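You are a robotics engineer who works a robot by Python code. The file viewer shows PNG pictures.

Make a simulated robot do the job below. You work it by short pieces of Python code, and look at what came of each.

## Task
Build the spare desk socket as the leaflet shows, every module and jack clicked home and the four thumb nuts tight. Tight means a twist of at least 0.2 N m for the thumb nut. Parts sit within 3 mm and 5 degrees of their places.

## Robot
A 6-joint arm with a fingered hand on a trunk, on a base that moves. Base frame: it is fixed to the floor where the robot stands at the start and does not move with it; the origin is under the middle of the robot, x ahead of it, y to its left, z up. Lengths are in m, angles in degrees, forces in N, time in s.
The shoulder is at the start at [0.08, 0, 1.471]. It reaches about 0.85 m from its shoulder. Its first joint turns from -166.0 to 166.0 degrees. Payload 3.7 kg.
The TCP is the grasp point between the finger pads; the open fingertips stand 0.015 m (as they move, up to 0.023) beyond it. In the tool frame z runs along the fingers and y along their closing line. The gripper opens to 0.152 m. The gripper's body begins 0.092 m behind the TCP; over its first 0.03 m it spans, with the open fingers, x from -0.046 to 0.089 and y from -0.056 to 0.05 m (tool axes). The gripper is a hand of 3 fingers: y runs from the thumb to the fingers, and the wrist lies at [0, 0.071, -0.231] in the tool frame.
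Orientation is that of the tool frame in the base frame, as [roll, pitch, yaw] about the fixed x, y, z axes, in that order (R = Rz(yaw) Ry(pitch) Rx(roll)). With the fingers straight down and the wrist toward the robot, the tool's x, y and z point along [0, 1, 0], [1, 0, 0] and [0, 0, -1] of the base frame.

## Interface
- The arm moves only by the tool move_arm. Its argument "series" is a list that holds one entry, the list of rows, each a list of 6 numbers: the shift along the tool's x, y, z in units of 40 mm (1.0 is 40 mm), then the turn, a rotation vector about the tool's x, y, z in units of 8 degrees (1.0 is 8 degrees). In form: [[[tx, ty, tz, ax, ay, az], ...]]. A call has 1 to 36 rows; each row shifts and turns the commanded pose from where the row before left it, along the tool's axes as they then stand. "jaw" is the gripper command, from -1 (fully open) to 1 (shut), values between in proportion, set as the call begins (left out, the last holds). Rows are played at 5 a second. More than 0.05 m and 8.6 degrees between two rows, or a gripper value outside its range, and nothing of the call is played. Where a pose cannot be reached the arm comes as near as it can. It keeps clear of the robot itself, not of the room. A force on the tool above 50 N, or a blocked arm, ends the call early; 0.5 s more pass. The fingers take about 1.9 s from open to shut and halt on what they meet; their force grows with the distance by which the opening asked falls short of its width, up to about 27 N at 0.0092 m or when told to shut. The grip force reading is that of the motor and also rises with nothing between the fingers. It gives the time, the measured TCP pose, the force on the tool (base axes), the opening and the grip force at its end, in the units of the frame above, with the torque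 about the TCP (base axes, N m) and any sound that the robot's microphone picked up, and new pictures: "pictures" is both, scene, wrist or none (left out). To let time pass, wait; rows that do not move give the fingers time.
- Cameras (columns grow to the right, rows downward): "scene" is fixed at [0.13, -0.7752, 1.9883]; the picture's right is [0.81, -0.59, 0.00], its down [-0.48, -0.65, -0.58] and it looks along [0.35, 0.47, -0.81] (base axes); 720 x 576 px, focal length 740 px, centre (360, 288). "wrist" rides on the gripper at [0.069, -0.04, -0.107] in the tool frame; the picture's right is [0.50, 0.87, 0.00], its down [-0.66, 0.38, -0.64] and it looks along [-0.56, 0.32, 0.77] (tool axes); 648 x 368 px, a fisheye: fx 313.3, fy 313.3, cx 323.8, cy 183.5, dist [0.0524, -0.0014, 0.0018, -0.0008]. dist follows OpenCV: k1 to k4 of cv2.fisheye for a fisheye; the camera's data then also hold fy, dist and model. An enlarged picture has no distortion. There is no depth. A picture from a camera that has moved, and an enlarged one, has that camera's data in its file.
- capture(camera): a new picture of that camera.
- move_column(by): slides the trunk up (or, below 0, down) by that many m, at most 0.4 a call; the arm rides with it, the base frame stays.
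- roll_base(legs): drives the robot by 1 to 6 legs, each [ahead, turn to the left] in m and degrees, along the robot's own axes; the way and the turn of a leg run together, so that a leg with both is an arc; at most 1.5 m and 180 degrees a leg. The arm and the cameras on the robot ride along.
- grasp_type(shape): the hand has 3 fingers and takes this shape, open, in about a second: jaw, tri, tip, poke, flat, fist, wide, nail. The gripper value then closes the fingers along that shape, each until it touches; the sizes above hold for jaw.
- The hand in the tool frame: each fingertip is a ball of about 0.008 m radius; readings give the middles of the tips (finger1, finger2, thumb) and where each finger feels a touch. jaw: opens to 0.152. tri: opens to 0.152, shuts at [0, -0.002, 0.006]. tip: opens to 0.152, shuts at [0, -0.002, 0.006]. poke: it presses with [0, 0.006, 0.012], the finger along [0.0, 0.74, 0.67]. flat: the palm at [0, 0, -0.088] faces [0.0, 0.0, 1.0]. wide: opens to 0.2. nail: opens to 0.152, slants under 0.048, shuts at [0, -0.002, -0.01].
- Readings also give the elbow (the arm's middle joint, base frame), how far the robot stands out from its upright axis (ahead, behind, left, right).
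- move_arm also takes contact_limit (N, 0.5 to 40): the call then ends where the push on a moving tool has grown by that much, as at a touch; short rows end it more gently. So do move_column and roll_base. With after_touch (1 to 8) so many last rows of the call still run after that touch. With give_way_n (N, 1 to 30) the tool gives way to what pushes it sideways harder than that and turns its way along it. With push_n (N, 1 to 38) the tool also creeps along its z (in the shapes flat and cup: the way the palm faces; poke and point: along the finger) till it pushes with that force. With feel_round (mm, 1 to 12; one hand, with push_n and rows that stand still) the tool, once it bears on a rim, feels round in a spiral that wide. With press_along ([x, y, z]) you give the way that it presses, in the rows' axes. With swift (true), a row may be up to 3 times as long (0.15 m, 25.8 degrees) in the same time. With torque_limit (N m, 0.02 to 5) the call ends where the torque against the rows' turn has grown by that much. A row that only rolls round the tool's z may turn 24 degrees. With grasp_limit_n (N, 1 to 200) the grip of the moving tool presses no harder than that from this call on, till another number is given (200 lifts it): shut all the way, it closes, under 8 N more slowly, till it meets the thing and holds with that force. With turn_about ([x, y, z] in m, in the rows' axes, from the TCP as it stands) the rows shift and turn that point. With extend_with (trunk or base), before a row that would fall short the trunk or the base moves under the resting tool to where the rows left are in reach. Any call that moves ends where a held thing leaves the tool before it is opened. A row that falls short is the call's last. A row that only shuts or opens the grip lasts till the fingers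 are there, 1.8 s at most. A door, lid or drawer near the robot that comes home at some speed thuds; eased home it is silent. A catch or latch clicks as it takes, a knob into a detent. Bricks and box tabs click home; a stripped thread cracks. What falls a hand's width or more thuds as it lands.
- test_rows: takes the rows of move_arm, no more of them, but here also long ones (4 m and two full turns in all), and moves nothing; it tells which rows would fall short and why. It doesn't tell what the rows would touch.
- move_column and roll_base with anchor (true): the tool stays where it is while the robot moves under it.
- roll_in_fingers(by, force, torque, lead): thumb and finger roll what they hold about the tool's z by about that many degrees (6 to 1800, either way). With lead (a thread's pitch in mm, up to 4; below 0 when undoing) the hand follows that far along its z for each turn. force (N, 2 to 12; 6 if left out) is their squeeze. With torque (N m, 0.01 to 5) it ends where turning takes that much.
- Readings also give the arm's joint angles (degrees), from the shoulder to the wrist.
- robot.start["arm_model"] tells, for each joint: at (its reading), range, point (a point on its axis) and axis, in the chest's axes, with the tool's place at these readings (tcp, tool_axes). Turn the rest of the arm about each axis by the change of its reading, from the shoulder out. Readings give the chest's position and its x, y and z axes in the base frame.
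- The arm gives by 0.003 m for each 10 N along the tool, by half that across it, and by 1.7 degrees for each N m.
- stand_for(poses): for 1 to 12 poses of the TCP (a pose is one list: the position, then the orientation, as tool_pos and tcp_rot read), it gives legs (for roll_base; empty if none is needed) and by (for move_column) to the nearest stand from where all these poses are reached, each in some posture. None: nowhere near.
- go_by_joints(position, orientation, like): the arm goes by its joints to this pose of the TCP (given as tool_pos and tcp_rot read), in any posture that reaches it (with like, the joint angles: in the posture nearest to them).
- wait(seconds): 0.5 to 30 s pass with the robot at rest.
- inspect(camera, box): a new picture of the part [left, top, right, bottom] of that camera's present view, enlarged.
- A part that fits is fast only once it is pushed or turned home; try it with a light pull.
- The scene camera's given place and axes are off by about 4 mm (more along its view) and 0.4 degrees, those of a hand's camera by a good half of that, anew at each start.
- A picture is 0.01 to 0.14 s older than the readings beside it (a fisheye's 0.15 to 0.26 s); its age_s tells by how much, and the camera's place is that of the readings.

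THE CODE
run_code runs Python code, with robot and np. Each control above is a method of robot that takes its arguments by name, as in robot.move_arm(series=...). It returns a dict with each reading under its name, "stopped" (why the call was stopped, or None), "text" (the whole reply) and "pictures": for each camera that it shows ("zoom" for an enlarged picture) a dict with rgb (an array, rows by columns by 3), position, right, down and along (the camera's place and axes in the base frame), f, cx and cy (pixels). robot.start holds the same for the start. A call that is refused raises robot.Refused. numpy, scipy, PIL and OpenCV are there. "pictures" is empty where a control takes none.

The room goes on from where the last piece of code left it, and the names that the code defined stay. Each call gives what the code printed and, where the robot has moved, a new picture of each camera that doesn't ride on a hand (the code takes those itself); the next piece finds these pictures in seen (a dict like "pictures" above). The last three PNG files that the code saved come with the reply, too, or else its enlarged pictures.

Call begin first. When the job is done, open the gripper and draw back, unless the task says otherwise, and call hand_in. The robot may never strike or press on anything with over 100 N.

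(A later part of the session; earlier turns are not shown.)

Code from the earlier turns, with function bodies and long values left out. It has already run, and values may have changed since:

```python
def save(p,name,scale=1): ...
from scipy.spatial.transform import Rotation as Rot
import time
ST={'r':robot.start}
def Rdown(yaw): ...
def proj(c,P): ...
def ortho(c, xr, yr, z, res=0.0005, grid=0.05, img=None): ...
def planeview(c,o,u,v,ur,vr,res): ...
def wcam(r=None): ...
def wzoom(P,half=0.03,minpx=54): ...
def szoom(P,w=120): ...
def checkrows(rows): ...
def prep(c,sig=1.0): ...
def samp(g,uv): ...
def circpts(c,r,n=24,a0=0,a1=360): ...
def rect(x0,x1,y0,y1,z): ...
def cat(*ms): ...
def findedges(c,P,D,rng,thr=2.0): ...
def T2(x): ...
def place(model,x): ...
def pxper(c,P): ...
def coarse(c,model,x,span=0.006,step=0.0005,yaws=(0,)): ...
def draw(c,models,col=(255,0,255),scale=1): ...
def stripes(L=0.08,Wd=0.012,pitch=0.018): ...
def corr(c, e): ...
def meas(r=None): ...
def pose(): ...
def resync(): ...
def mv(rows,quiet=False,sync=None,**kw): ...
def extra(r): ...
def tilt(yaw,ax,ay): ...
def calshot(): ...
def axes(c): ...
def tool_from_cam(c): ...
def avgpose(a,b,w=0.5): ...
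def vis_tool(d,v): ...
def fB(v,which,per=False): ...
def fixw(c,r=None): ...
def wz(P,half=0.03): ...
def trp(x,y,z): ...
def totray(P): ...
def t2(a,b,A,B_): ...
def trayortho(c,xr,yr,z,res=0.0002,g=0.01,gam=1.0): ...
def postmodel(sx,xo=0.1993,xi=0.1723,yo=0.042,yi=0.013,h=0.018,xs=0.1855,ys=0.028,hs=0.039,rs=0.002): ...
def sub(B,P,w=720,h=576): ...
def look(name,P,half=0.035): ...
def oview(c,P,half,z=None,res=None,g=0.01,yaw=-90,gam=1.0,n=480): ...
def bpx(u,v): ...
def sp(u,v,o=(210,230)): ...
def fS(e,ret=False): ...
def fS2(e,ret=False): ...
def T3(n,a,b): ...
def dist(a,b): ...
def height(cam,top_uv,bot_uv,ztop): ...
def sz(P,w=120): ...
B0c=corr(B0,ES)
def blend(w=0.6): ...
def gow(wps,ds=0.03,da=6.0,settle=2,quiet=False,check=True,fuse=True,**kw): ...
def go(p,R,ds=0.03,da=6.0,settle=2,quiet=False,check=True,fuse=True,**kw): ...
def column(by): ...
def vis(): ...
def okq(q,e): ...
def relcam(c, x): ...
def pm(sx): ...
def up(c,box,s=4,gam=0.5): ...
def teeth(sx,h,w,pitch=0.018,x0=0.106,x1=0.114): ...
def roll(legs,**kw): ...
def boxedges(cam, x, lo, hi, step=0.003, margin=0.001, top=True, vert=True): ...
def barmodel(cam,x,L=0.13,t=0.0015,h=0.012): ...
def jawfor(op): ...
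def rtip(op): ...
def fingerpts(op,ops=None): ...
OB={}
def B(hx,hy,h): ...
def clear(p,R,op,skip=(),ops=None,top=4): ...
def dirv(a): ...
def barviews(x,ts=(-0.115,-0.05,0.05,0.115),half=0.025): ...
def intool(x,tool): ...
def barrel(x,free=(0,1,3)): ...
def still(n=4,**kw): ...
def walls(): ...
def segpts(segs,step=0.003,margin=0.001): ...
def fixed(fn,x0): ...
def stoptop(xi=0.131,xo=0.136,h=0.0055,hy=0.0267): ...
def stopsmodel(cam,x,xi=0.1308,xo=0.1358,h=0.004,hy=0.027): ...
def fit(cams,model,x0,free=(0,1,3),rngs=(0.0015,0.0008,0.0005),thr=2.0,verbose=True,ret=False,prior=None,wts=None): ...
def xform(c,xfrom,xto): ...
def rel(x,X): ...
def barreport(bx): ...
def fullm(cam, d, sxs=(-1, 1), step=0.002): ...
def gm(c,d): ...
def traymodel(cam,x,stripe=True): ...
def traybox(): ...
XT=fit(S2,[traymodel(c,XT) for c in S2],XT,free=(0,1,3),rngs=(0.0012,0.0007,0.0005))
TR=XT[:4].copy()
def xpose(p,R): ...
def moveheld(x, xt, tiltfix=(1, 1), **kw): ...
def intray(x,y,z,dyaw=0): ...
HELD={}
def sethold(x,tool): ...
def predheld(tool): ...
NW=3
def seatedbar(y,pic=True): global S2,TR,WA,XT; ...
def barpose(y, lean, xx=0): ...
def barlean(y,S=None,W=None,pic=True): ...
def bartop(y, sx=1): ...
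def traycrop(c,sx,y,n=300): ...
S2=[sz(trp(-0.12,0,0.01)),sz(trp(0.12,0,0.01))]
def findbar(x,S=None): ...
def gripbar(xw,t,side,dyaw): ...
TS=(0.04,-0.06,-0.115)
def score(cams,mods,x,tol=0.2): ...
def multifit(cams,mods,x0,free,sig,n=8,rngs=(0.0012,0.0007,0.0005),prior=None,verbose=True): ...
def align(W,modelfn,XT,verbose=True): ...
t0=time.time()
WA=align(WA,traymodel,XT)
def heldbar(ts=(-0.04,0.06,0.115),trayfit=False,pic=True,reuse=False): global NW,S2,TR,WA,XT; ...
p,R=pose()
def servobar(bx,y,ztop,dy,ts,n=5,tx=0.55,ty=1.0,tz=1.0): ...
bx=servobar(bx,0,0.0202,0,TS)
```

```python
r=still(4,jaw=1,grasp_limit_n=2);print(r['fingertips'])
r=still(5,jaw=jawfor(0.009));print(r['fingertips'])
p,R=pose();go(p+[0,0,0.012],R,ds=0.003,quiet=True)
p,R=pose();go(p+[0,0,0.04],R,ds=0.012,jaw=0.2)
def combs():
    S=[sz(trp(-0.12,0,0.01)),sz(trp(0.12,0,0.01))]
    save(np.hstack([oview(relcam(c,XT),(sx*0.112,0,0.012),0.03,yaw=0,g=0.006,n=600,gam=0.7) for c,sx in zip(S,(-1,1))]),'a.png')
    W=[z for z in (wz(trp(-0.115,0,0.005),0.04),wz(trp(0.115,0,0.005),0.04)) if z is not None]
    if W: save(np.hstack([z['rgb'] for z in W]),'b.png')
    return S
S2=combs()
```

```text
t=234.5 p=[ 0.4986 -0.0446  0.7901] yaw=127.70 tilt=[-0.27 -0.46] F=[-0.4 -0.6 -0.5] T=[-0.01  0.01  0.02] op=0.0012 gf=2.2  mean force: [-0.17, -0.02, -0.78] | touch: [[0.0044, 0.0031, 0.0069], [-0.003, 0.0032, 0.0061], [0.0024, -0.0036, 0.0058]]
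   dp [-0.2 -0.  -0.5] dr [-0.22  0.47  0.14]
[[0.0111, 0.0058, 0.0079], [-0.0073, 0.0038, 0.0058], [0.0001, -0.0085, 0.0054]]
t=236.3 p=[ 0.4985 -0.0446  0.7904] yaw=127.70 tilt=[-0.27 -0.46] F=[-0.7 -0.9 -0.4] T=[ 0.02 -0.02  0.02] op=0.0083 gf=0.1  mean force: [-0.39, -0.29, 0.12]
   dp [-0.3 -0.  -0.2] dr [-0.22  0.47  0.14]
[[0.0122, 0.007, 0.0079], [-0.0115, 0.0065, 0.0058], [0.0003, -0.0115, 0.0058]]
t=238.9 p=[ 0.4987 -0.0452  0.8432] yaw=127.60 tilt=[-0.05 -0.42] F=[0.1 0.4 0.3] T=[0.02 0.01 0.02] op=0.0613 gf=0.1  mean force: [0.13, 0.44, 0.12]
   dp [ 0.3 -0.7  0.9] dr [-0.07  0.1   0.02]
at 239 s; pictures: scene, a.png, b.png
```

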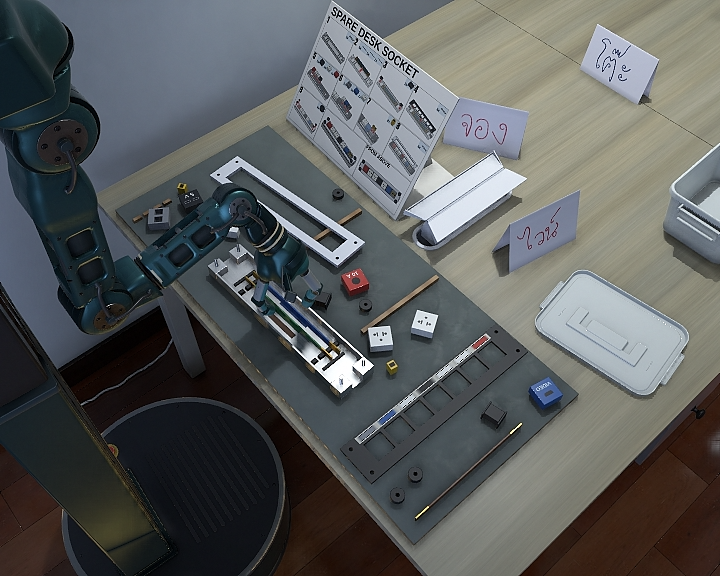

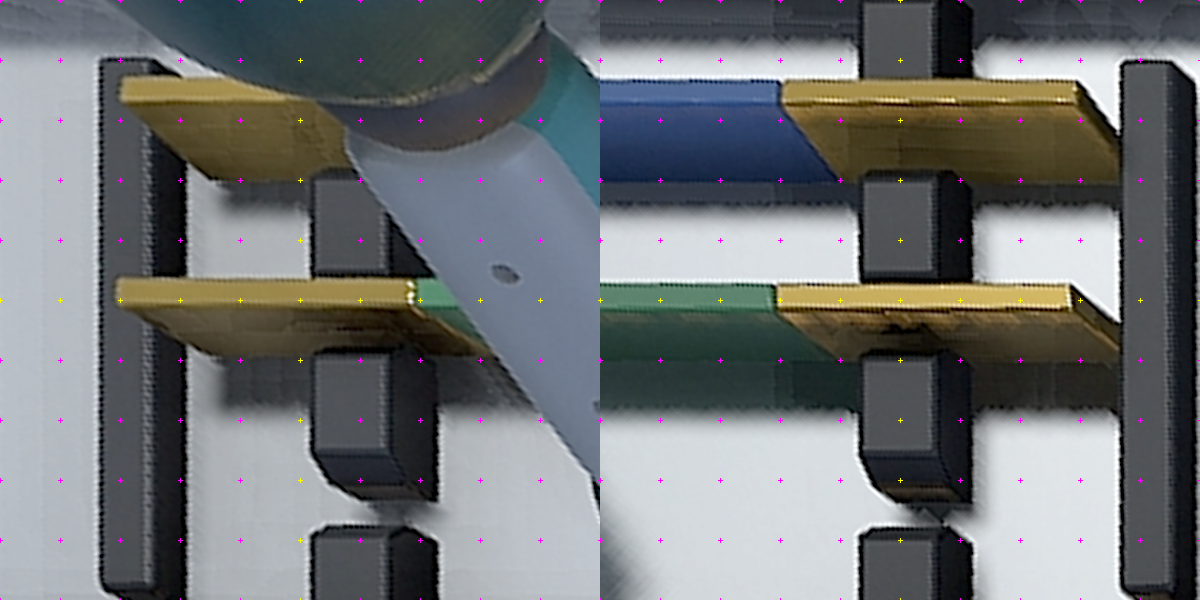

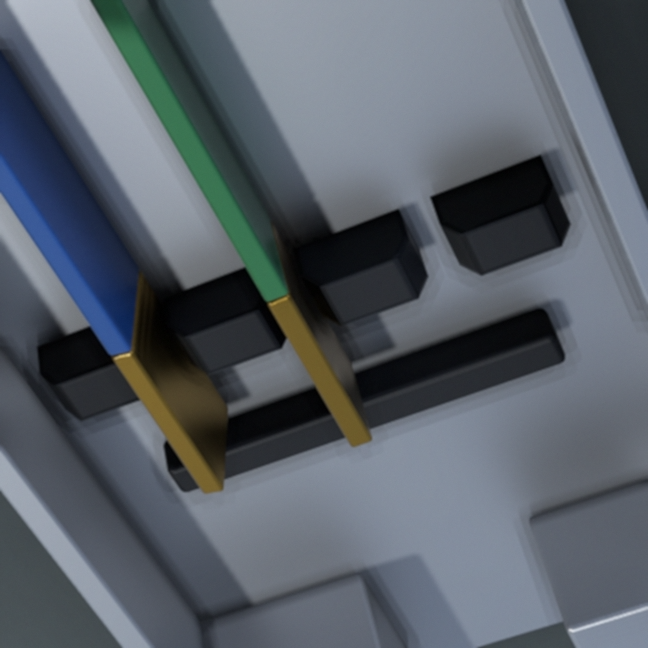

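```python
p,R=pose();go(p+[0,0,0.03],R,quiet=True)
roll([[-0.15,0],[0,-55],[0.25,0]])
column(-0.02)
print(ST['r']['joint angles'])
save(ortho(B0c,(0.38,0.84),(-0.54,-0.28),0.7725,res=0.0004,grid=0.02),'c.png')
```

```text
t=245.0 p=[ 0.3002 -0.5166  0.8741] yaw=71.90 tilt=[-0.09 -0.29] F=[-0.8 -0.1  1.2] T=[-0.01 -0.02  0.  ] op=0.0613 gf=0.0  
[0.1445, -0.2071, -55.9] [0.1438, -0.2049, 1.3841] [0.4, 0.268, 0.304, 0.304]
t=245.9 p=[ 0.3027 -0.52    0.8532] yaw=71.90 tilt=[-0.16 -0.16] F=[ 0.4  1.  -0.1] T=[0.04 0.   0.02] op=0.0613 gf=0.1  
[-3.1, -11.6, 0.0, 122.0, -32.3, -85.7, -129.3]
at 246 s; pictures: scene, c.png
```

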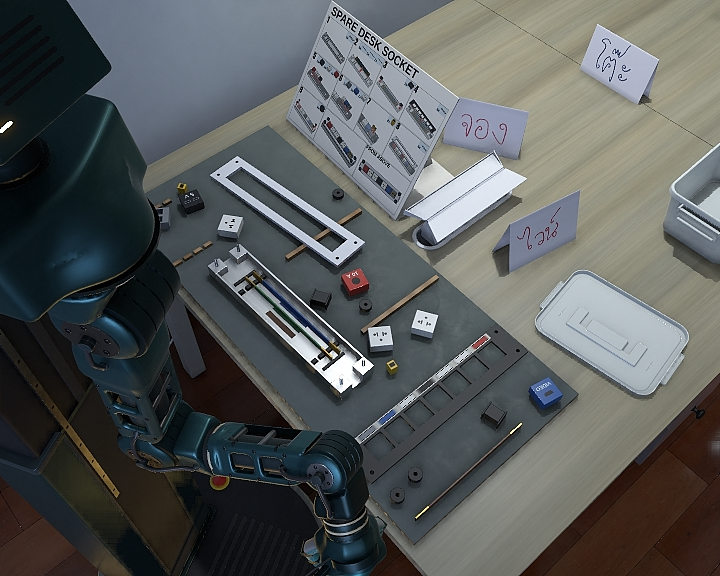

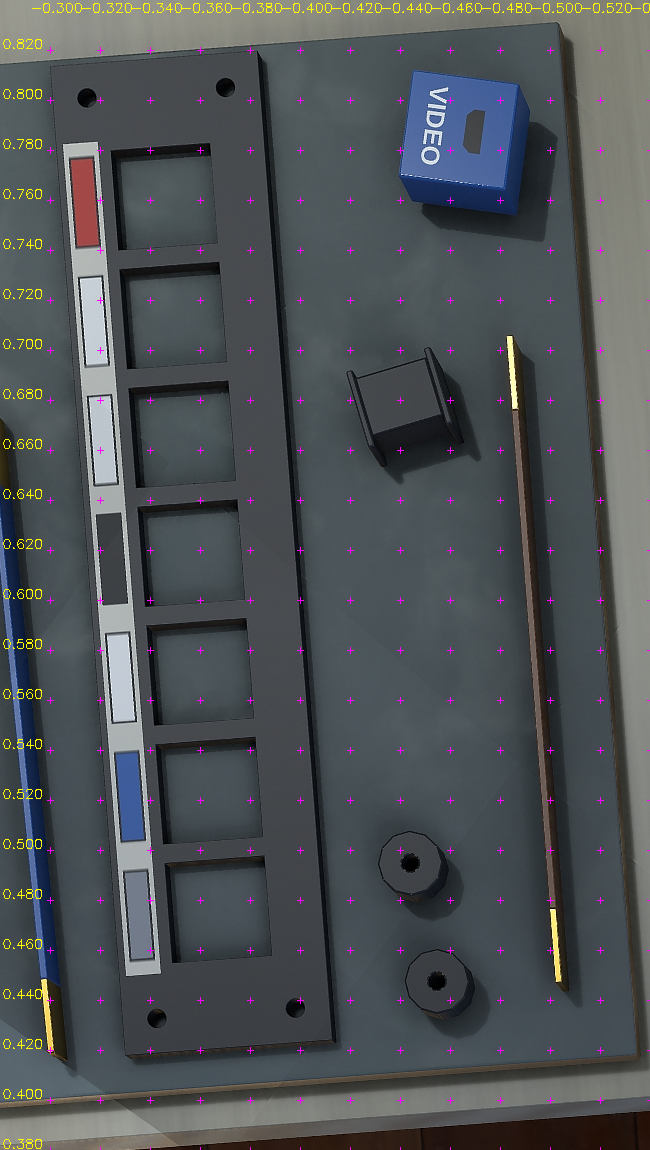

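```python
x=np.array([0.577,-0.4935,0.7725,4.3,0,0])
sg=[sub(B0c,np.array((0.50,-0.48,0.77))),sub(B0c,np.array((0.66,-0.48,0.77)))]
x=coarse(sg[0],barmodel(sg[0],x),x,0.002,0.00025);xs=fit(sg,[barmodel(c,x) for c in sg],x,free=(0,1,3),rngs=(0.001,0.0007,0.0005))
g=xs[:3]+dirv(xs[3]+90)*0.0028+[0,0,0.004]
gow([((0.45,-0.50,0.85),85),(g+[0,0,0.05],xs[3]+90)],jaw=jawfor(0.018),grasp_limit_n=7)
go(g+[0,0,0.018],xs[3]+90,ds=0.008,settle=4)
xw,t=findbar(xs)
```

```text
fit [ 0.5772 -0.4937  0.7725  4.3358  0.      0.    ] n [114, 95] med 0.05 mm inl 0.96
t=248.8 p=[ 0.5761 -0.4911  0.8278] yaw=94.30 tilt=[-0.08 -0.21] F=[ 0.6 -1.  -0.6] T=[0.   0.02 0.01] op=0.0172 gf=0.1  mean force: [0.58, 0.18, -0.06]
   dp [-0.8 -0.2  1.3] dr [-0.21  0.08 -0.04]
t=250.6 p=[ 0.577  -0.489   0.7939] yaw=94.30 tilt=[0.19 0.11] F=[ 0.4  0.3 -0.6] T=[-0.02 -0.01  0.02] op=0.0172 gf=0.0  mean force: [0.28, 0.03, 0.09]
   dp [ 0.1  1.9 -0.6] dr [ 0.11 -0.19 -0.04]
fit [ 0.5782 -0.4942  0.7725  4.2136  0.      0.    ] n [44, 46, 66] med 0.12 mm inl 0.71
TCP in bar frame [-0.77  4.5  21.33] yaw diff 90.06913419443151
at 251 s; pictures: scene, a.png
```

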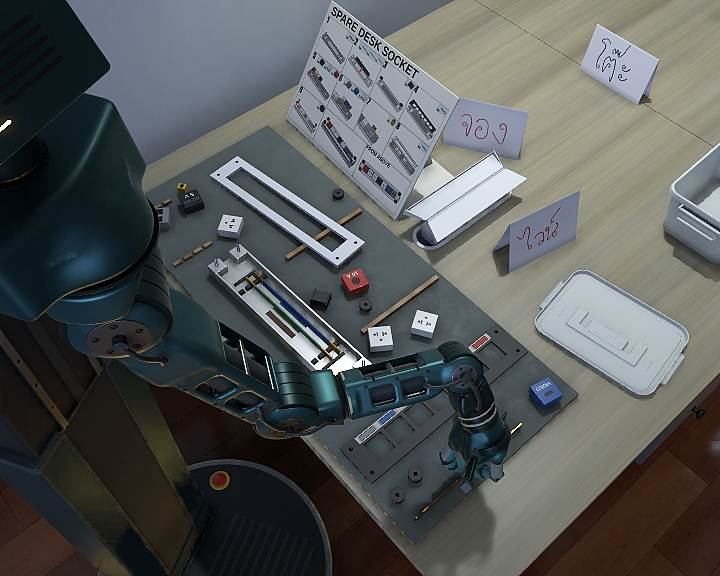

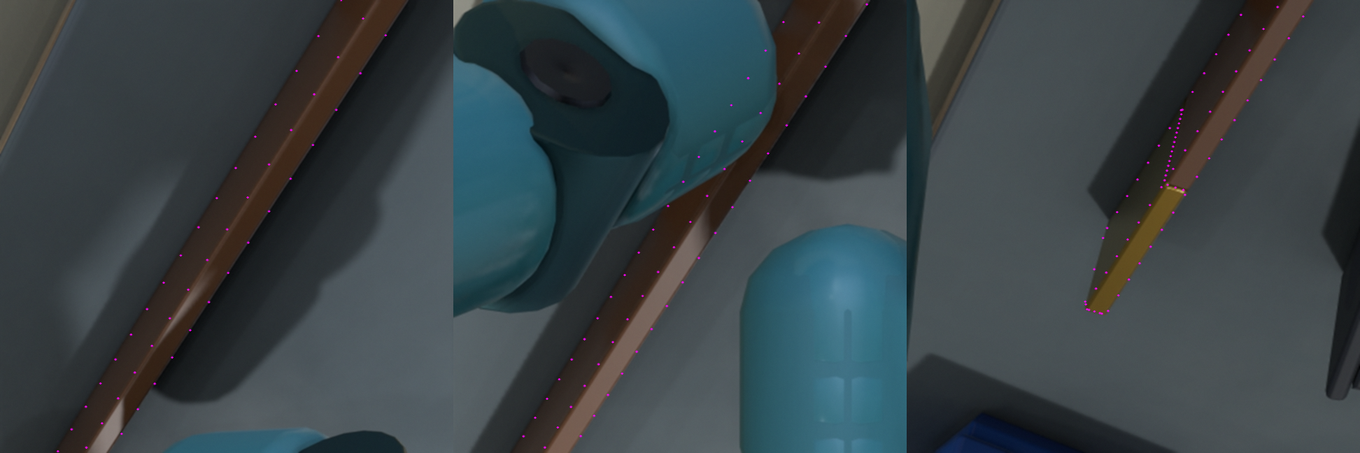

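```python
xw,t=gripbar(xw,t,90,90)
off=(T2(xw)[1].T@(t[0]-xw[:3]))*1000
assert 1.0<off[1]<4.6
r=still(8,push_n=3);print(r['fingertips'])
r=still(8,jaw=1,grasp_limit_n=7,push_n=3);print(r['fingertips'])
r=still(5,push_n=3);print(r['fingertips'])
xw,t=findbar(xw);sethold(xw,t)
p,R=pose();r=go(p+[0,0,0.008],R,ds=0.0015,settle=4);print(r['fingertips'])
xg=predheld(meas());zb=barviews(xg,ts=(-0.04,0.05,0.115));xg=predheld(zb[0]['tool'])
save(np.hstack([draw(c,place(barmodel(c,xg),xg)) for c in zb]),'b.png',0.7)
```

```text
t=253.2 p=[ 0.5771 -0.4925  0.7778] yaw=94.10 tilt=[-0.29 -0.12] F=[-0.9 -1.   0.3] T=[ 0.   -0.04  0.01] op=0.0172 gf=0.0  mean force: [0.1, -0.32, 0.31]
   dp [-0.9 -1.1  0.3] dr [-0.12  0.29 -0.11]
fit [ 0.5794 -0.4945  0.7725  4.09    0.      0.    ] n [38, 51, 67] med 0.14 mm inl 0.83
TCP in bar frame [-1.08  1.94  4.6 ] yaw diff 90.0829707048664
t=255.0 p=[ 0.5768 -0.491   0.7757] yaw=94.30 tilt=[0.08 0.21] F=[-0.2  0.   2.4] T=[0.01 0.02 0.  ] op=0.0190 gf=0.1  mean force: [-0.37, 0.03, 2.49] | touch: [[0.0136, 0.0063, 0.0165], [-0.0154, 0.0066, 0.0164], -]
   (resync) dp [-0.7  1.1 -2. ]
[[0.0155, 0.0087, 0.0062], [-0.0151, 0.0089, 0.0061], [-0.0003, -0.0171, 0.0057]]
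t=257.1 p=[ 0.5769 -0.4924  0.7761] yaw=94.30 tilt=[ 0. -0.] F=[-0.3 -0.6  5.6] T=[-0.07  0.01 -0.01] op=0.0023 gf=6.5  mean force: [-0.53, 0.32, 3.33] | touch: [[0.0057, -0.0015, 0.0066], [-0.0049, -0.0009, 0.0056], [0.0002, -0.0079, 0.0102]]
   (resync) dp [ 0.1 -1.4  0.4]
[[0.0066, 0.0037, 0.0054], [-0.007, 0.0042, 0.0054], [-0.0001, -0.0106, 0.0071]]
t=258.6 p=[ 0.5767 -0.4922  0.7761] yaw=94.40 tilt=[0.09 0.11] F=[1.4 0.1 3.2] T=[-0.04 -0.01  0.  ] op=0.0022 gf=6.6  mean force: [0.42, -0.79, 2.87] | touch: [[0.0042, -0.0006, 0.0059], [-0.0053, -0.0012, 0.0072], [-0.0001, -0.0069, 0.0086]]
   (resync) dp [-0.2  0.2  0. ]
[[0.007, 0.004, 0.0053], [-0.007, 0.0042, 0.0054], [-0.0001, -0.0106, 0.0071]]
fit [ 0.5783 -0.4962  0.7725  4.159   0.      0.    ] n [44, 52, 62] med 0.11 mm inl 0.81
TCP in bar frame [-0.75  4.19  3.03] yaw diff 90.18518801182371
t=260.8 p=[ 0.5771 -0.4906  0.7811] yaw=94.20 tilt=[0.18 0.31] F=[ 0.8 -0.3 -0.3] T=[-0.01  0.    0.04] op=0.0032 gf=7.1  mean force: [0.07, -0.07, -0.48] | touch: [[0.0034, -0.0001, 0.0062], [-0.0032, -0.0006, 0.0062], [-0.0007, -0.0048, 0.0054]]
   dp [ 0.4  1.6 -3. ] dr [ 0.21 -0.08 -0.2 ]
[[0.007, 0.004, 0.0053], [-0.0071, 0.0037, 0.0052], [-0.0005, -0.0111, 0.0059]]
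at 261 s; pictures: scene, a.png, b.png
```

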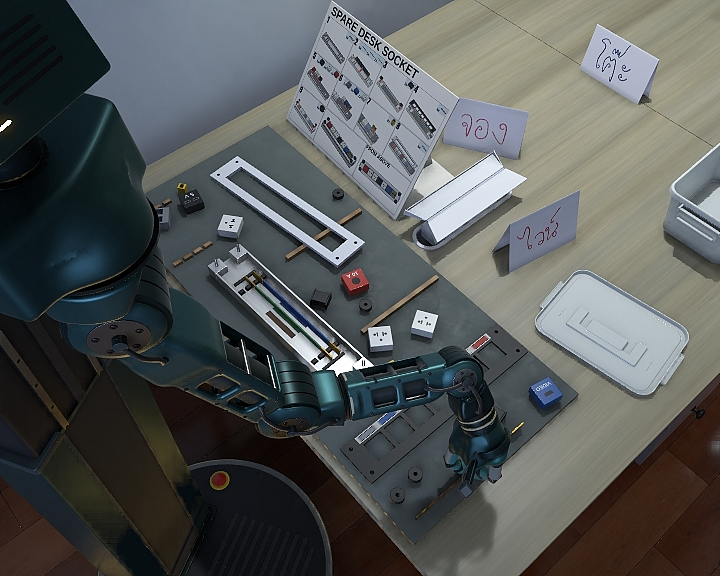

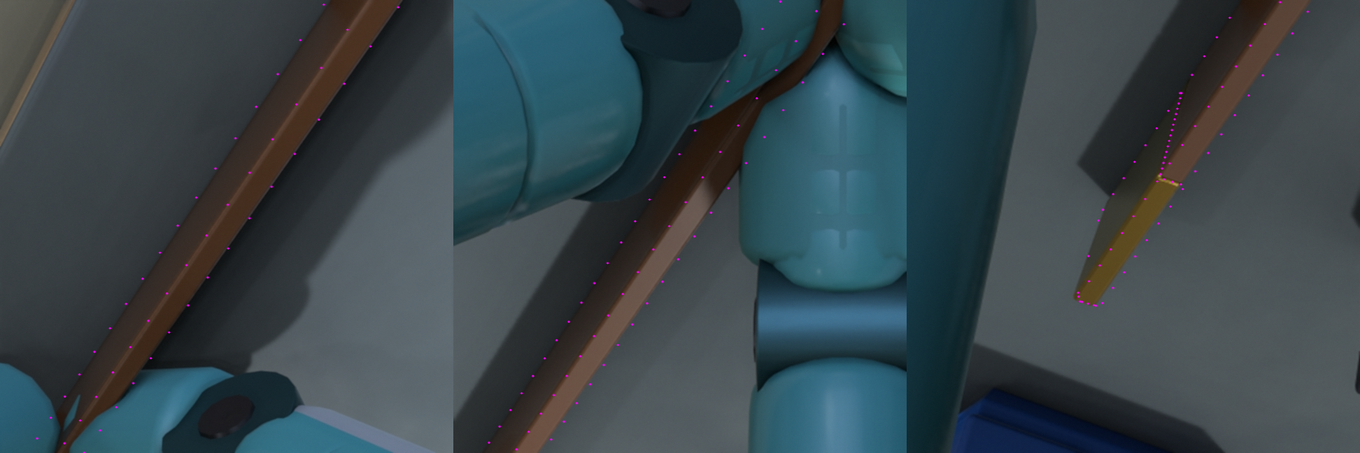

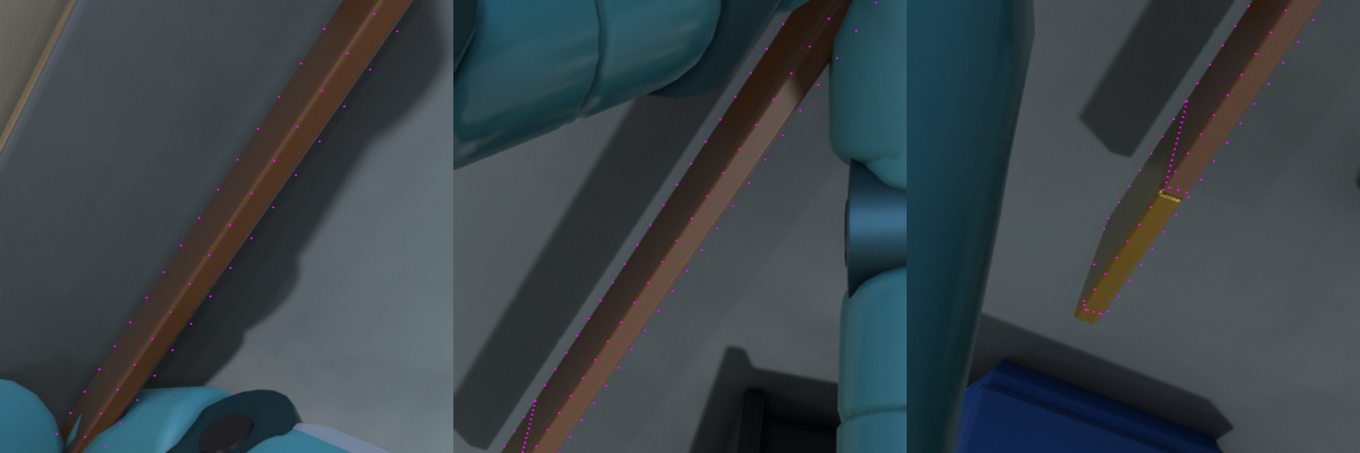

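```python
p,R=pose();r=go(p+[0,0,0.055],R,ds=0.008,settle=1)
tgt=trp(0,-0.021,0.07)
r=gow([((0.56,-0.25,0.84),140),(tgt,187.05)],ds=0.018,da=3.5)
r=go(trp(0,-0.021,0.038),187.05,ds=0.006,settle=4,contact_limit=3.5)
TS=(-0.04,0.06,0.115)
bx=heldbar(ts=TS)
```

```text
t=262.6 p=[ 0.5776 -0.4916  0.8382] yaw=94.20 tilt=[0.18 0.31] F=[ 0.9 -0.3 -1.2] T=[ 0.02 -0.02  0.02] op=0.0032 gf=6.6  touch: [[0.0042, -0.0001, 0.0061], [-0.004, 0.0003, 0.0057], [0.0002, -0.0049, 0.0061]]
   dp [ 0.9  0.6 -0.9] dr [ 0.21 -0.08 -0.2 ]
t=268.8 p=[ 0.4727 -0.0478  0.8345] yaw=-173.10 tilt=[-0.5  -0.06] F=[ 0.7  0.4 -0.6] T=[-0.02  0.01 -0.02] op=0.0034 gf=6.7  mean force: [-0.43, 0.46, -0.43] | touch: [[0.004, -0.0002, 0.0049], [-0.0026, -0.0003, 0.004], [0.0, -0.006, 0.0061]]
   dp [-1.4  2.1 -2.5] dr [-0.06  0.5  -0.15]
t=271.0 p=[ 0.4736 -0.0503  0.8049] yaw=-172.60 tilt=[ 0.31 -0.06] F=[ 0.  -0.3  0. ] T=[ 0.01  0.   -0.03] op=0.0034 gf=7.2  mean force: [0.27, -0.03, -0.72] | touch: [[0.0041, 0.0005, 0.005], [-0.0035, 0.0, 0.0051], [0.0006, -0.0049, 0.0059]]
   dp [-0.5 -0.4 -0.1] dr [-0.06 -0.31  0.35]
fit [  0.4944  -0.0461   0.7683 -83.0464   0.0162   0.0291] n [54, 39, 92, 110] med 0.06 mm inl 0.92
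fit [ 0.479  -0.0524  0.8011 97.3371  3.0787  0.0596] n [47, 98, 44, 83, 66] med 0.07 mm inl 0.81
top ends [-126.8  -17.1   34. ] [133.1 -15.8  34.2] bottom at combs [-106.8  -17.6   22. ] [113.2 -16.6  22.2]
in hand [ 1.7551 -5.1839  1.8398]
at 271 s; pictures: scene, a.png, b.png
```

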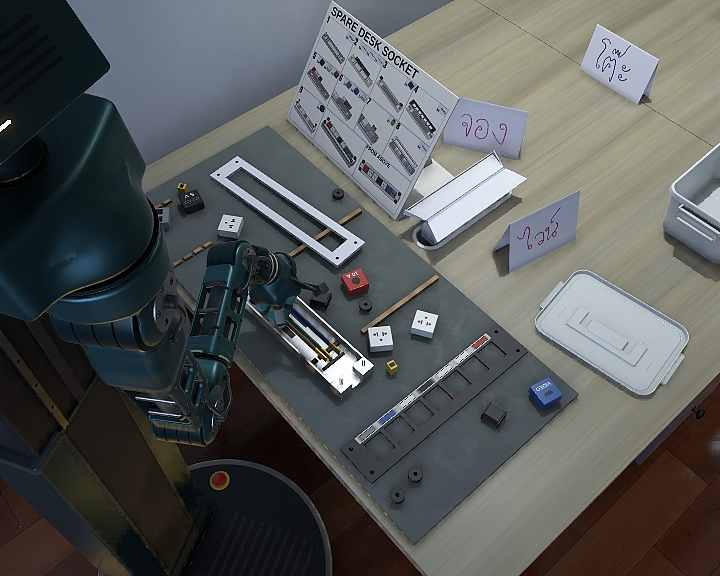

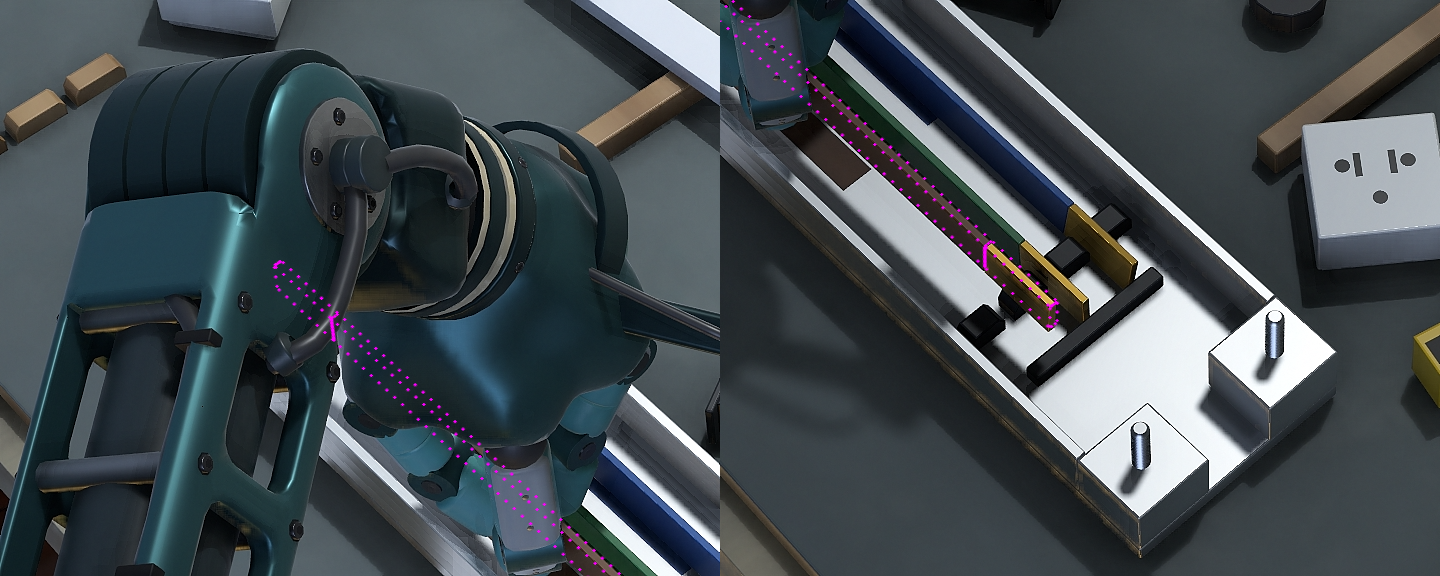

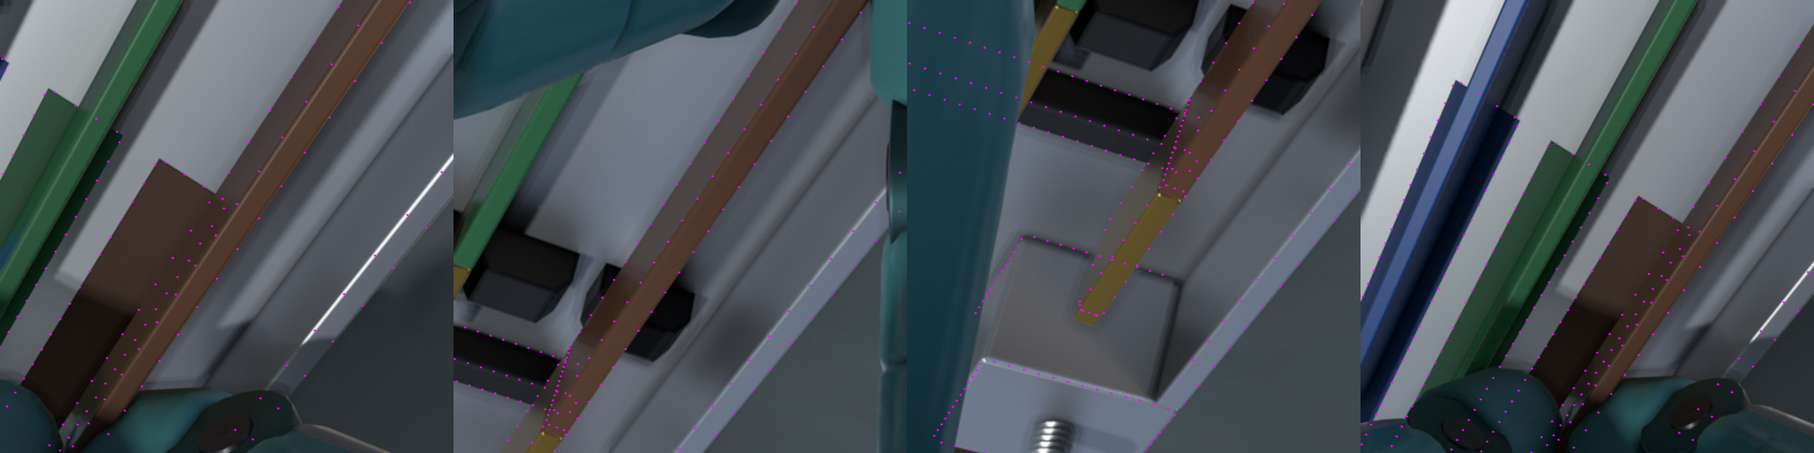

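```python
def barmodel(cam,x,L=0.13,t=0.0015,h=0.012):
    m=boxedges(cam,x,(-L,-t,-h),(L,t,0),step=0.004)
    p,R=T2(x[:6]);s=np.sign((R.T@(cam['position']-p))[1])
    ex=[((sx*0.1,s*t,0),(sx*0.1,s*t,-h)) for sx in (-1,1)]
    ex2=[((sx*a,-t,0),(sx*a,t,0)) for sx in (-1,1) for a in (0.1,L)]
    return cat(m,segpts(ex,0.0007,0.0005),segpts(ex2,0.00012,0.0005))
allc=S2[1:]+WA[:NW]
for pit in (-2,-1,0,1):
  for dz in (-0.002,0,0.002):
    b=bx.copy();b[5]=pit;b[2]+=dz
    b=fit(allc,[barmodel(c,b) for c in allc],b,free=(0,1,2,3,4,5),rngs=(0.003,0.002,0.0012,0.0008,0.0005),prior=(3,3,3,1,3,2),verbose=False)
    print(pit,dz,round(score(allc,[barmodel(c,b) for c in allc],b)),np.round(b[4:],2),np.round(intool(b,WA[0]['tool'])[0]*1000,1),end=' ');barreport(b)
```

```text
-2 -0.002 274 [ 3.35 -0.56] [ 2.  -5.2  1.7] top ends [-126.6  -16.6   35.5] [133.4 -16.1  33. ] bottom at combs [-106.7  -17.3   23.3] [113.3 -16.9  21.2]
-2 0 274 [ 3.34 -0.56] [ 2.  -5.2  1.7] top ends [-126.6  -16.6   35.5] [133.4 -16.1  33. ] bottom at combs [-106.7  -17.3   23.3] [113.3 -16.9  21.2]
-2 0.002 128 [ 8.9  -2.95] [ 0.6 -6.3  0.8] top ends [-127.9  -15.8   41.8] [131.8 -14.8  28.5] bottom at combs [-108.5  -17.6   28.9] [111.2 -16.8  17.7]
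-1 -0.002 274 [ 3.35 -0.56] [ 2.  -5.2  1.7] top ends [-126.6  -16.6   35.5] [133.4 -16.1  33. ] bottom at combs [-106.7  -17.3   23.3] [113.3 -16.9  21.2]
-1 0 274 [ 3.34 -0.56] [ 2.  -5.2  1.7] top ends [-126.6  -16.6   35.5] [133.4 -16.2  33. ] bottom at combs [-106.7  -17.3   23.3] [113.3 -16.9  21.2]
-1 0.002 274 [ 3.34 -0.56] [ 2.  -5.2  1.7] top ends [-126.6  -16.6   35.5] [133.4 -16.2  33. ] bottom at combs [-106.7  -17.3   23.3] [113.3 -16.9  21.2]
0 -0.002 274 [ 3.34 -0.56] [ 2.  -5.2  1.7] top ends [-126.6  -16.6   35.5] [133.4 -16.1  33. ] bottom at combs [-106.7  -17.3   23.3] [113.3 -16.9  21.2]
0 0 274 [ 3.34 -0.56] [ 2.  -5.2  1.7] top ends [-126.6  -16.6   35.5] [133.4 -16.2  33. ] bottom at combs [-106.7  -17.3   23.3] [113.3 -16.9  21.2]
0 0.002 274 [ 3.34 -0.56] [ 2.  -5.2  1.7] top ends [-126.6  -16.6   35.5] [133.4 -16.2  33. ] bottom at combs [-106.7  -17.3   23.3] [113.3 -16.9  21.2]
1 -0.002 274 [ 3.34 -0.56] [ 2.  -5.2  1.7] top ends [-126.6  -16.6   35.5] [133.4 -16.1  33. ] bottom at combs [-106.7  -17.3   23.3] [113.3 -16.9  21.2]
1 0 274 [ 3.34 -0.56] [ 2.  -5.2  1.7] top ends [-126.6  -16.6   35.5] [133.4 -16.2  33. ] bottom at combs [-106.7  -17.3   23.3] [113.3 -16.9  21.2]
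1 0.002 274 [ 3.34 -0.55] [ 2.  -5.2  1.7] top ends [-126.6  -16.6   35.5] [133.4 -16.2  33. ] bottom at combs [-106.7  -17.3   23.3] [113.3 -16.9  21.2]
at 271 s; pictures: none, as the robot has not moved
```

```python
bx=b;sethold(bx,WA[0]['tool'])
SUSE=slice(1,2)
def heldbar(ts=(-0.04,0.06,0.115),pic=True):
    global S2,WA,NW
    S2=[sz(trp(0.12,0,0.01))]
    W=barviews(predheld(meas()),ts=ts);NW=len(W)
    p,R=pose();W.append(wz(np.r_[(p+R@[0.03,-0.015,0])[:2],0.767],0.04))
    WA=align(W,traymodel,XT,False)
    allc=S2+WA[:NW];bx=predheld(WA[0]['tool'])
    bx=multifit(allc,[barmodel(c,bx) for c in allc],bx,(0,1,2,3,4,5),(.5,.8,1,.2,1,.4),n=4,rngs=(0.002,0.0012,0.0008,0.0005),prior=(1.5,1.5,1.5,1,3,0.7))
    barreport(bx);sethold(bx,WA[0]['tool']);print('in hand',HELD['p']*1000)
    if pic:
        save(np.hstack([draw(c,[place(barmodel(c,bx),bx)]) for c in S2]),'a.png')
        save(np.hstack([draw(c,[place(barmodel(c,bx),bx),place(traymodel(c,XT),XT)]) for c in WA]),'b.png',0.7)
    return bx
moveheld(bx,intray(0,-0.018,0.026,180),tiltfix=(0.7,1),contact_limit=3.5,ds=0.003)
bx=heldbar(ts=TS)
bx=servobar(bx,-0.018,0.022,180,TS,n=4,tx=0.5,ty=1.2,tz=1.0)
```

```text
t=272.8 p=[ 0.4709 -0.0457  0.7956] yaw=-172.58 tilt=[ 2.26 -0.31] F=[-0.5 -0.8 -0.8] T=[ 0.03 -0.01  0.  ] op=0.0034 gf=7.0  mean force: [0.06, 0.16, -0.51] | touch: [[0.0041, -0.0001, 0.005], [-0.0036, 0.0, 0.0045], [0.0001, -0.0046, 0.0056]]
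   dp [-0.7  1.2 -0.9] dr [-0.02  0.32  0.26]
fit [ 0.477  -0.0497  0.7933 97.0997  1.4727 -0.297 ] n [127, 45, 99, 99] med 0.07 mm inl 0.76
top ends [-129.8  -18.1   27. ] [130.2 -18.   25.7] bottom at combs [-109.8  -18.4   14.9] [110.2 -18.3  13.8]
in hand [ 2.6995 -5.1653  1.8554]
err [ 0.21 -0.06  4.32] 0.13
fit [ 0.4776 -0.0491  0.7904 97.1064  1.277  -0.4436] n [128, 45, 98, 99] med 0.06 mm inl 0.84
top ends [-130.3  -17.5   24.4] [129.7 -17.3  22.4] bottom at combs [-110.4  -17.7   12.3] [109.6 -17.6  10.5]
in hand [ 3.7032 -5.3093  1.4636]
err [-0.32  0.62  1.4 ] 0.7
fit [ 0.4777 -0.0491  0.7881 96.8618  1.134   0.035 ] n [146, 47, 98, 98] med 0.06 mm inl 0.80
top ends [-130.3  -16.8   21.1] [129.7 -17.7  21.2] bottom at combs [-110.3  -17.1    9.1] [109.7 -17.9   9.2]
in hand [ 2.0602 -5.3326  1.287 ]
err [-0.34  0.71 -0.86] 1.09
at 275 s; pictures: scene, a.png, b.png
```

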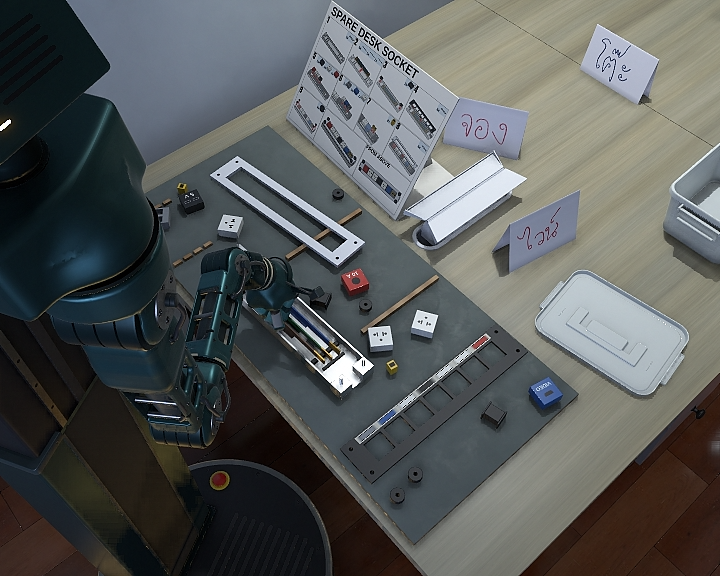

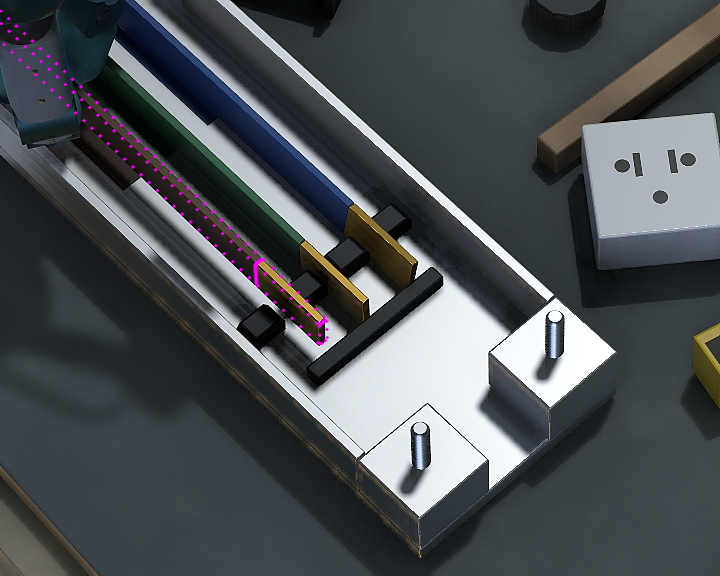

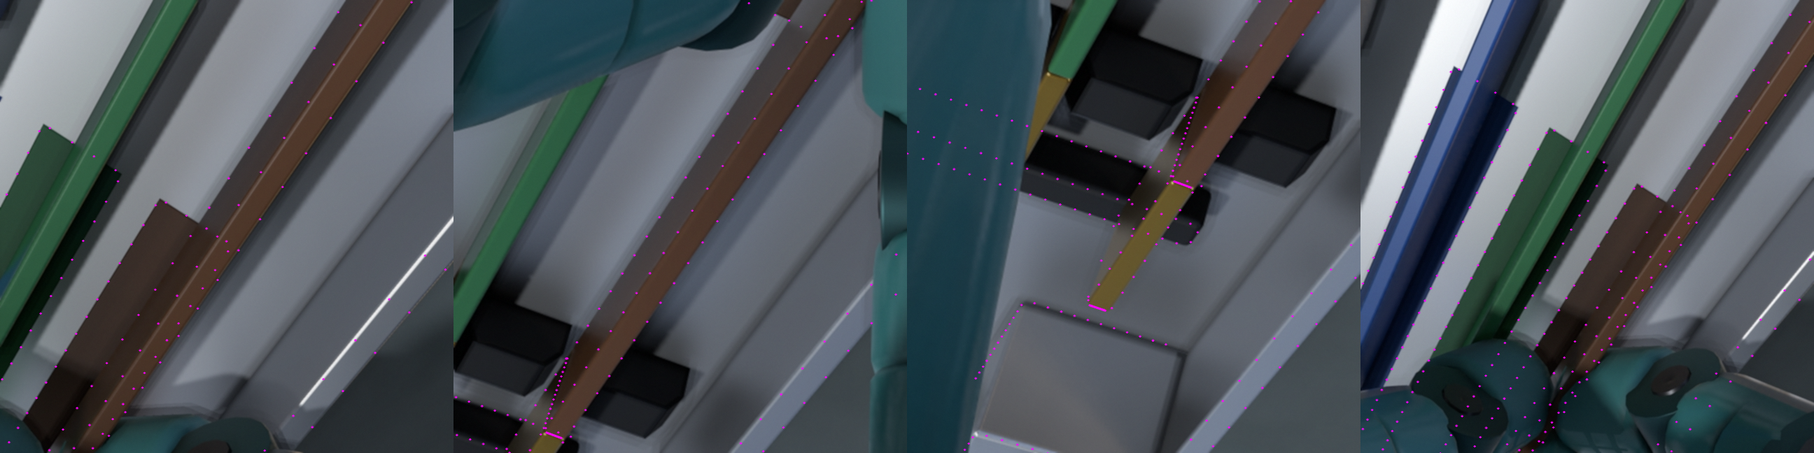

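```python
r=still(4,jaw=1,grasp_limit_n=2);print(r['fingertips'])
r=still(5,jaw=jawfor(0.008));print(r['fingertips'])
p,R=pose();go(p+[0,0,0.012],R,ds=0.003,quiet=True)
p,R=pose();go(p+[0,0,0.04],R,ds=0.012,jaw=0.2)
S2=combs()
```

```text
t=276.7 p=[ 0.4717 -0.0467  0.7911] yaw=-172.87 tilt=[ 2.57 -0.39] F=[-0.5 -1.  -0.2] T=[-0.01  0.    0.01] op=0.0017 gf=2.1  mean force: [-0.19, -0.02, -0.6] | touch: [[0.0057, 0.0001, 0.0063], [-0.0045, -0.0005, 0.0061], [-0.0003, -0.0058, 0.0068]]
   dp [ 0.5  0.4 -1.1] dr [-0.08  0.01  0.03]
[[0.0084, 0.0044, 0.0065], [-0.0067, 0.0043, 0.006], [0.0005, -0.0123, 0.0077]]
t=278.8 p=[ 0.4721 -0.047   0.792 ] yaw=-172.97 tilt=[ 2.55 -0.29] F=[0.8 1.2 2.2] T=[ 0.05  0.05 -0.02] op=0.0081 gf=0.1  mean force: [0.54, -0.16, 0.52] | touch: [[0.0165, 0.0167, 0.0038], [-0.0168, 0.0161, 0.0037], [0.0004, -0.0217, 0.0114]]
   dp [ 0.9  0.1 -0.2] dr [ 0.02  0.02 -0.07]
[[0.0098, 0.0067, 0.0057], [-0.01, 0.0069, 0.0063], [0.0001, -0.015, 0.0065]]
t=281.4 p=[ 0.4702 -0.047   0.8436] yaw=-172.87 tilt=[ 2.57 -0.39] F=[-0.2 -0.1 -0.6] T=[ 0.01 -0.01  0.02] op=0.0588 gf=0.0  mean force: [0.34, 0.09, -0.2]
   dp [-1.1 -0.6 -0.5] dr [-0.03  0.    0.01]
at 281 s; pictures: scene, a.png, b.png
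```

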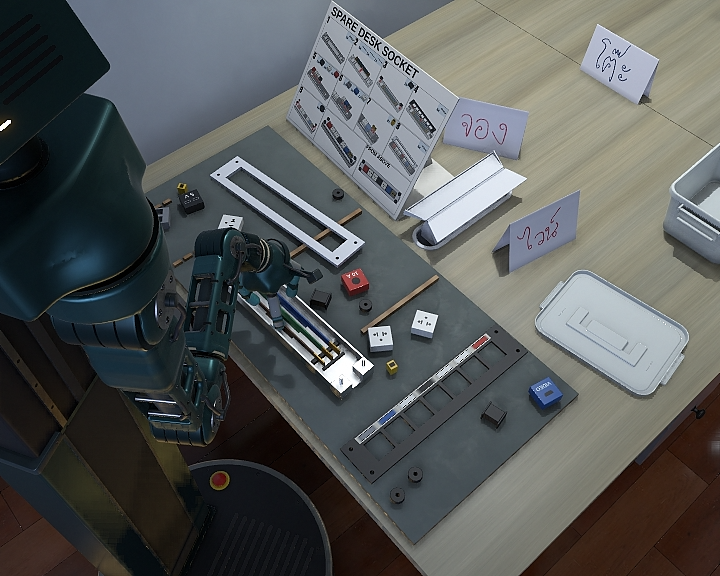

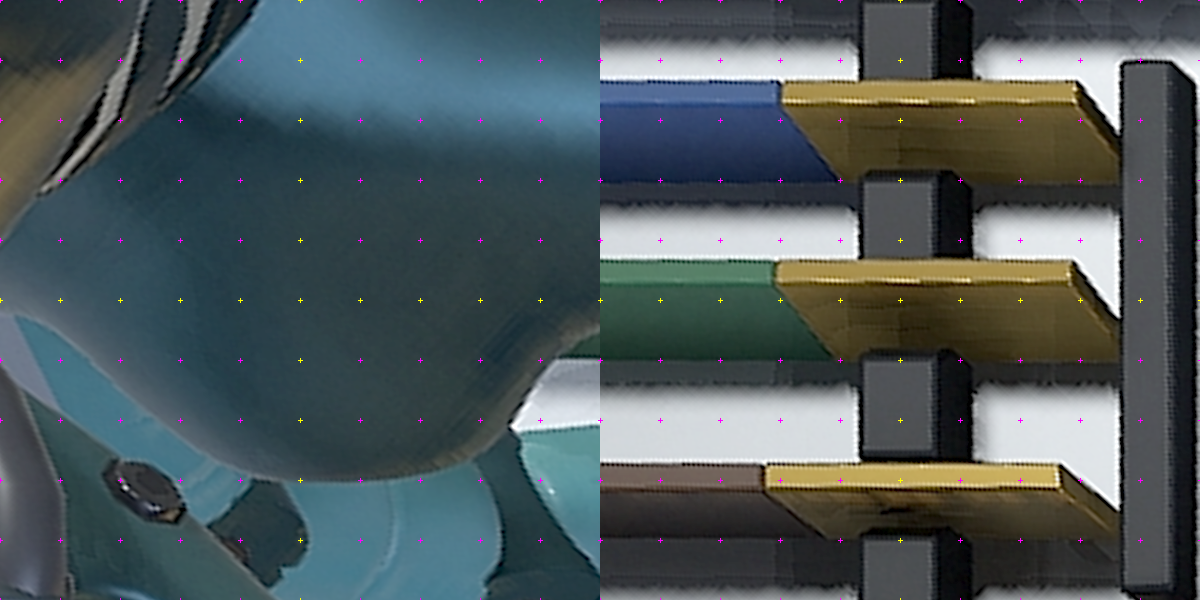

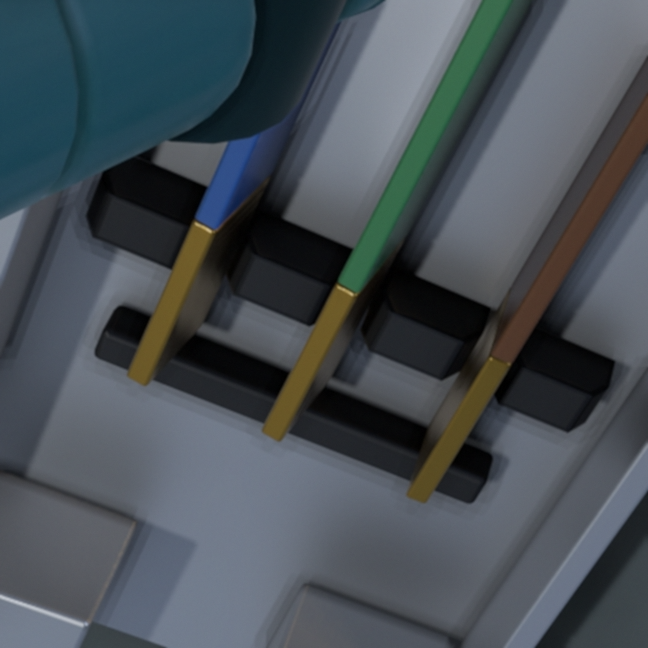

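```python
def baredges(c=None):
    c=c or sz(trp(0.12,0,0.01));cc=relcam(c,XT)
    ys=np.arange(0.026,-0.026,-0.0001);xs=np.arange(0.1215,0.126,0.0003)
    P=np.stack(np.broadcast_arrays(xs[None,:],ys[:,None],0.012),-1)
    v=samp(c['rgb'].astype(float),proj(cc,P)).mean(1);gold=(v[:,0]-v[:,2]>35)
    out=[]
    for y0 in (0.018,0,-0.018):
        k=np.where(gold&(ys<y0+0.006)&(ys>y0-0.004))[0];out.append(round((ys[k[0]]-0.0013-y0)*1000,1) if len(k) else None)
    return out,c
print(baredges()[0])
def Rtiltw(yaw,axis_ang,ang): return Rot.from_rotvec(dirv(axis_ang)*np.radians(ang)).as_matrix()@Rdown(yaw)
Rn=Rtiltw(187.05,97.05,10);print(Rn[:,2])
TB=np.array([0,-(rtip(0.02)+0.0013),0.016])
def thumbat(x,y,z): return trp(x,y,z+0.001)-Rn@TB
go(thumbat(0,0.0105,0.035),Rn,jaw=jawfor(0.02),settle=3)
r=go(thumbat(0,0.0105,0.0095),Rn,ds=0.003,contact_limit=3,settle=3)
def nudge(k,y,z,n=9,sgn=-1):
    e0,c=baredges();print(e0)
    for i in range(n):
        p,R=pose();r=go(p+dirv(7.05)*0.001*sgn,R,quiet=True,fuse=False,settle=3)
        e,c=baredges();pm_,Rm=meas();print(i,np.round(totray(pm_+Rm@TB)*1000-[0,0,1],1),e,extra(r))
        if abs(e[k]-e0[k])>1.2: break
    return c
c=nudge(1,0.0105,0.0095)
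save(oview(relcam(c,XT),(0.112,0,0.012),0.03,yaw=0,g=0.006,n=600,gam=0.7),'a.png')
```

```text
[np.float64(2.6), np.float64(2.7), np.float64(0.4)]
[-0.1723 -0.0213 -0.9848]
t=283.1 p=[ 0.4912 -0.0487  0.8217] yaw=-172.76 tilt=[-9.99 -1.06] F=[ 0.6  0.  -0.2] T=[-0.01 -0.03 -0.02] op=0.0212 gf=0.0  mean force: [0.08, 0.0, 0.21]
   dp [ 2.2 -0.7 -0.4] dr [0.19 0.12 0.15]
t=285.6 p=[ 0.489  -0.0489  0.798 ] yaw=-172.83 tilt=[-9.65 -1.42] F=[ 0.  -0.3  0.2] T=[ 0.   -0.01 -0.02] op=0.0189 gf=0.1  mean force: [-0.24, 0.2, -0.04]
   dp [-0.  -0.9  1.4] dr [-0.17 -0.22  0.15]
[np.float64(2.6), np.float64(2.7), np.float64(0.4)]
0 [-0.3  9.6 10.2] [np.float64(2.6), np.float64(2.7), np.float64(0.4)] mean force: [0.52, 0.22, -0.01]
1 [-0.2  8.1  9.4] [np.float64(2.6), np.float64(2.5), np.float64(0.4)] mean force: [0.15, -0.3, 0.03]
2 [ 0.6  6.9 10.4] [np.float64(2.6), np.float64(0.1), np.float64(-0.4)] mean force: [-0.03, -0.12, 0.26] | touch: [-, [-0.0158, 0.0064, 0.0157], -]
at 288 s; pictures: scene, a.png
```

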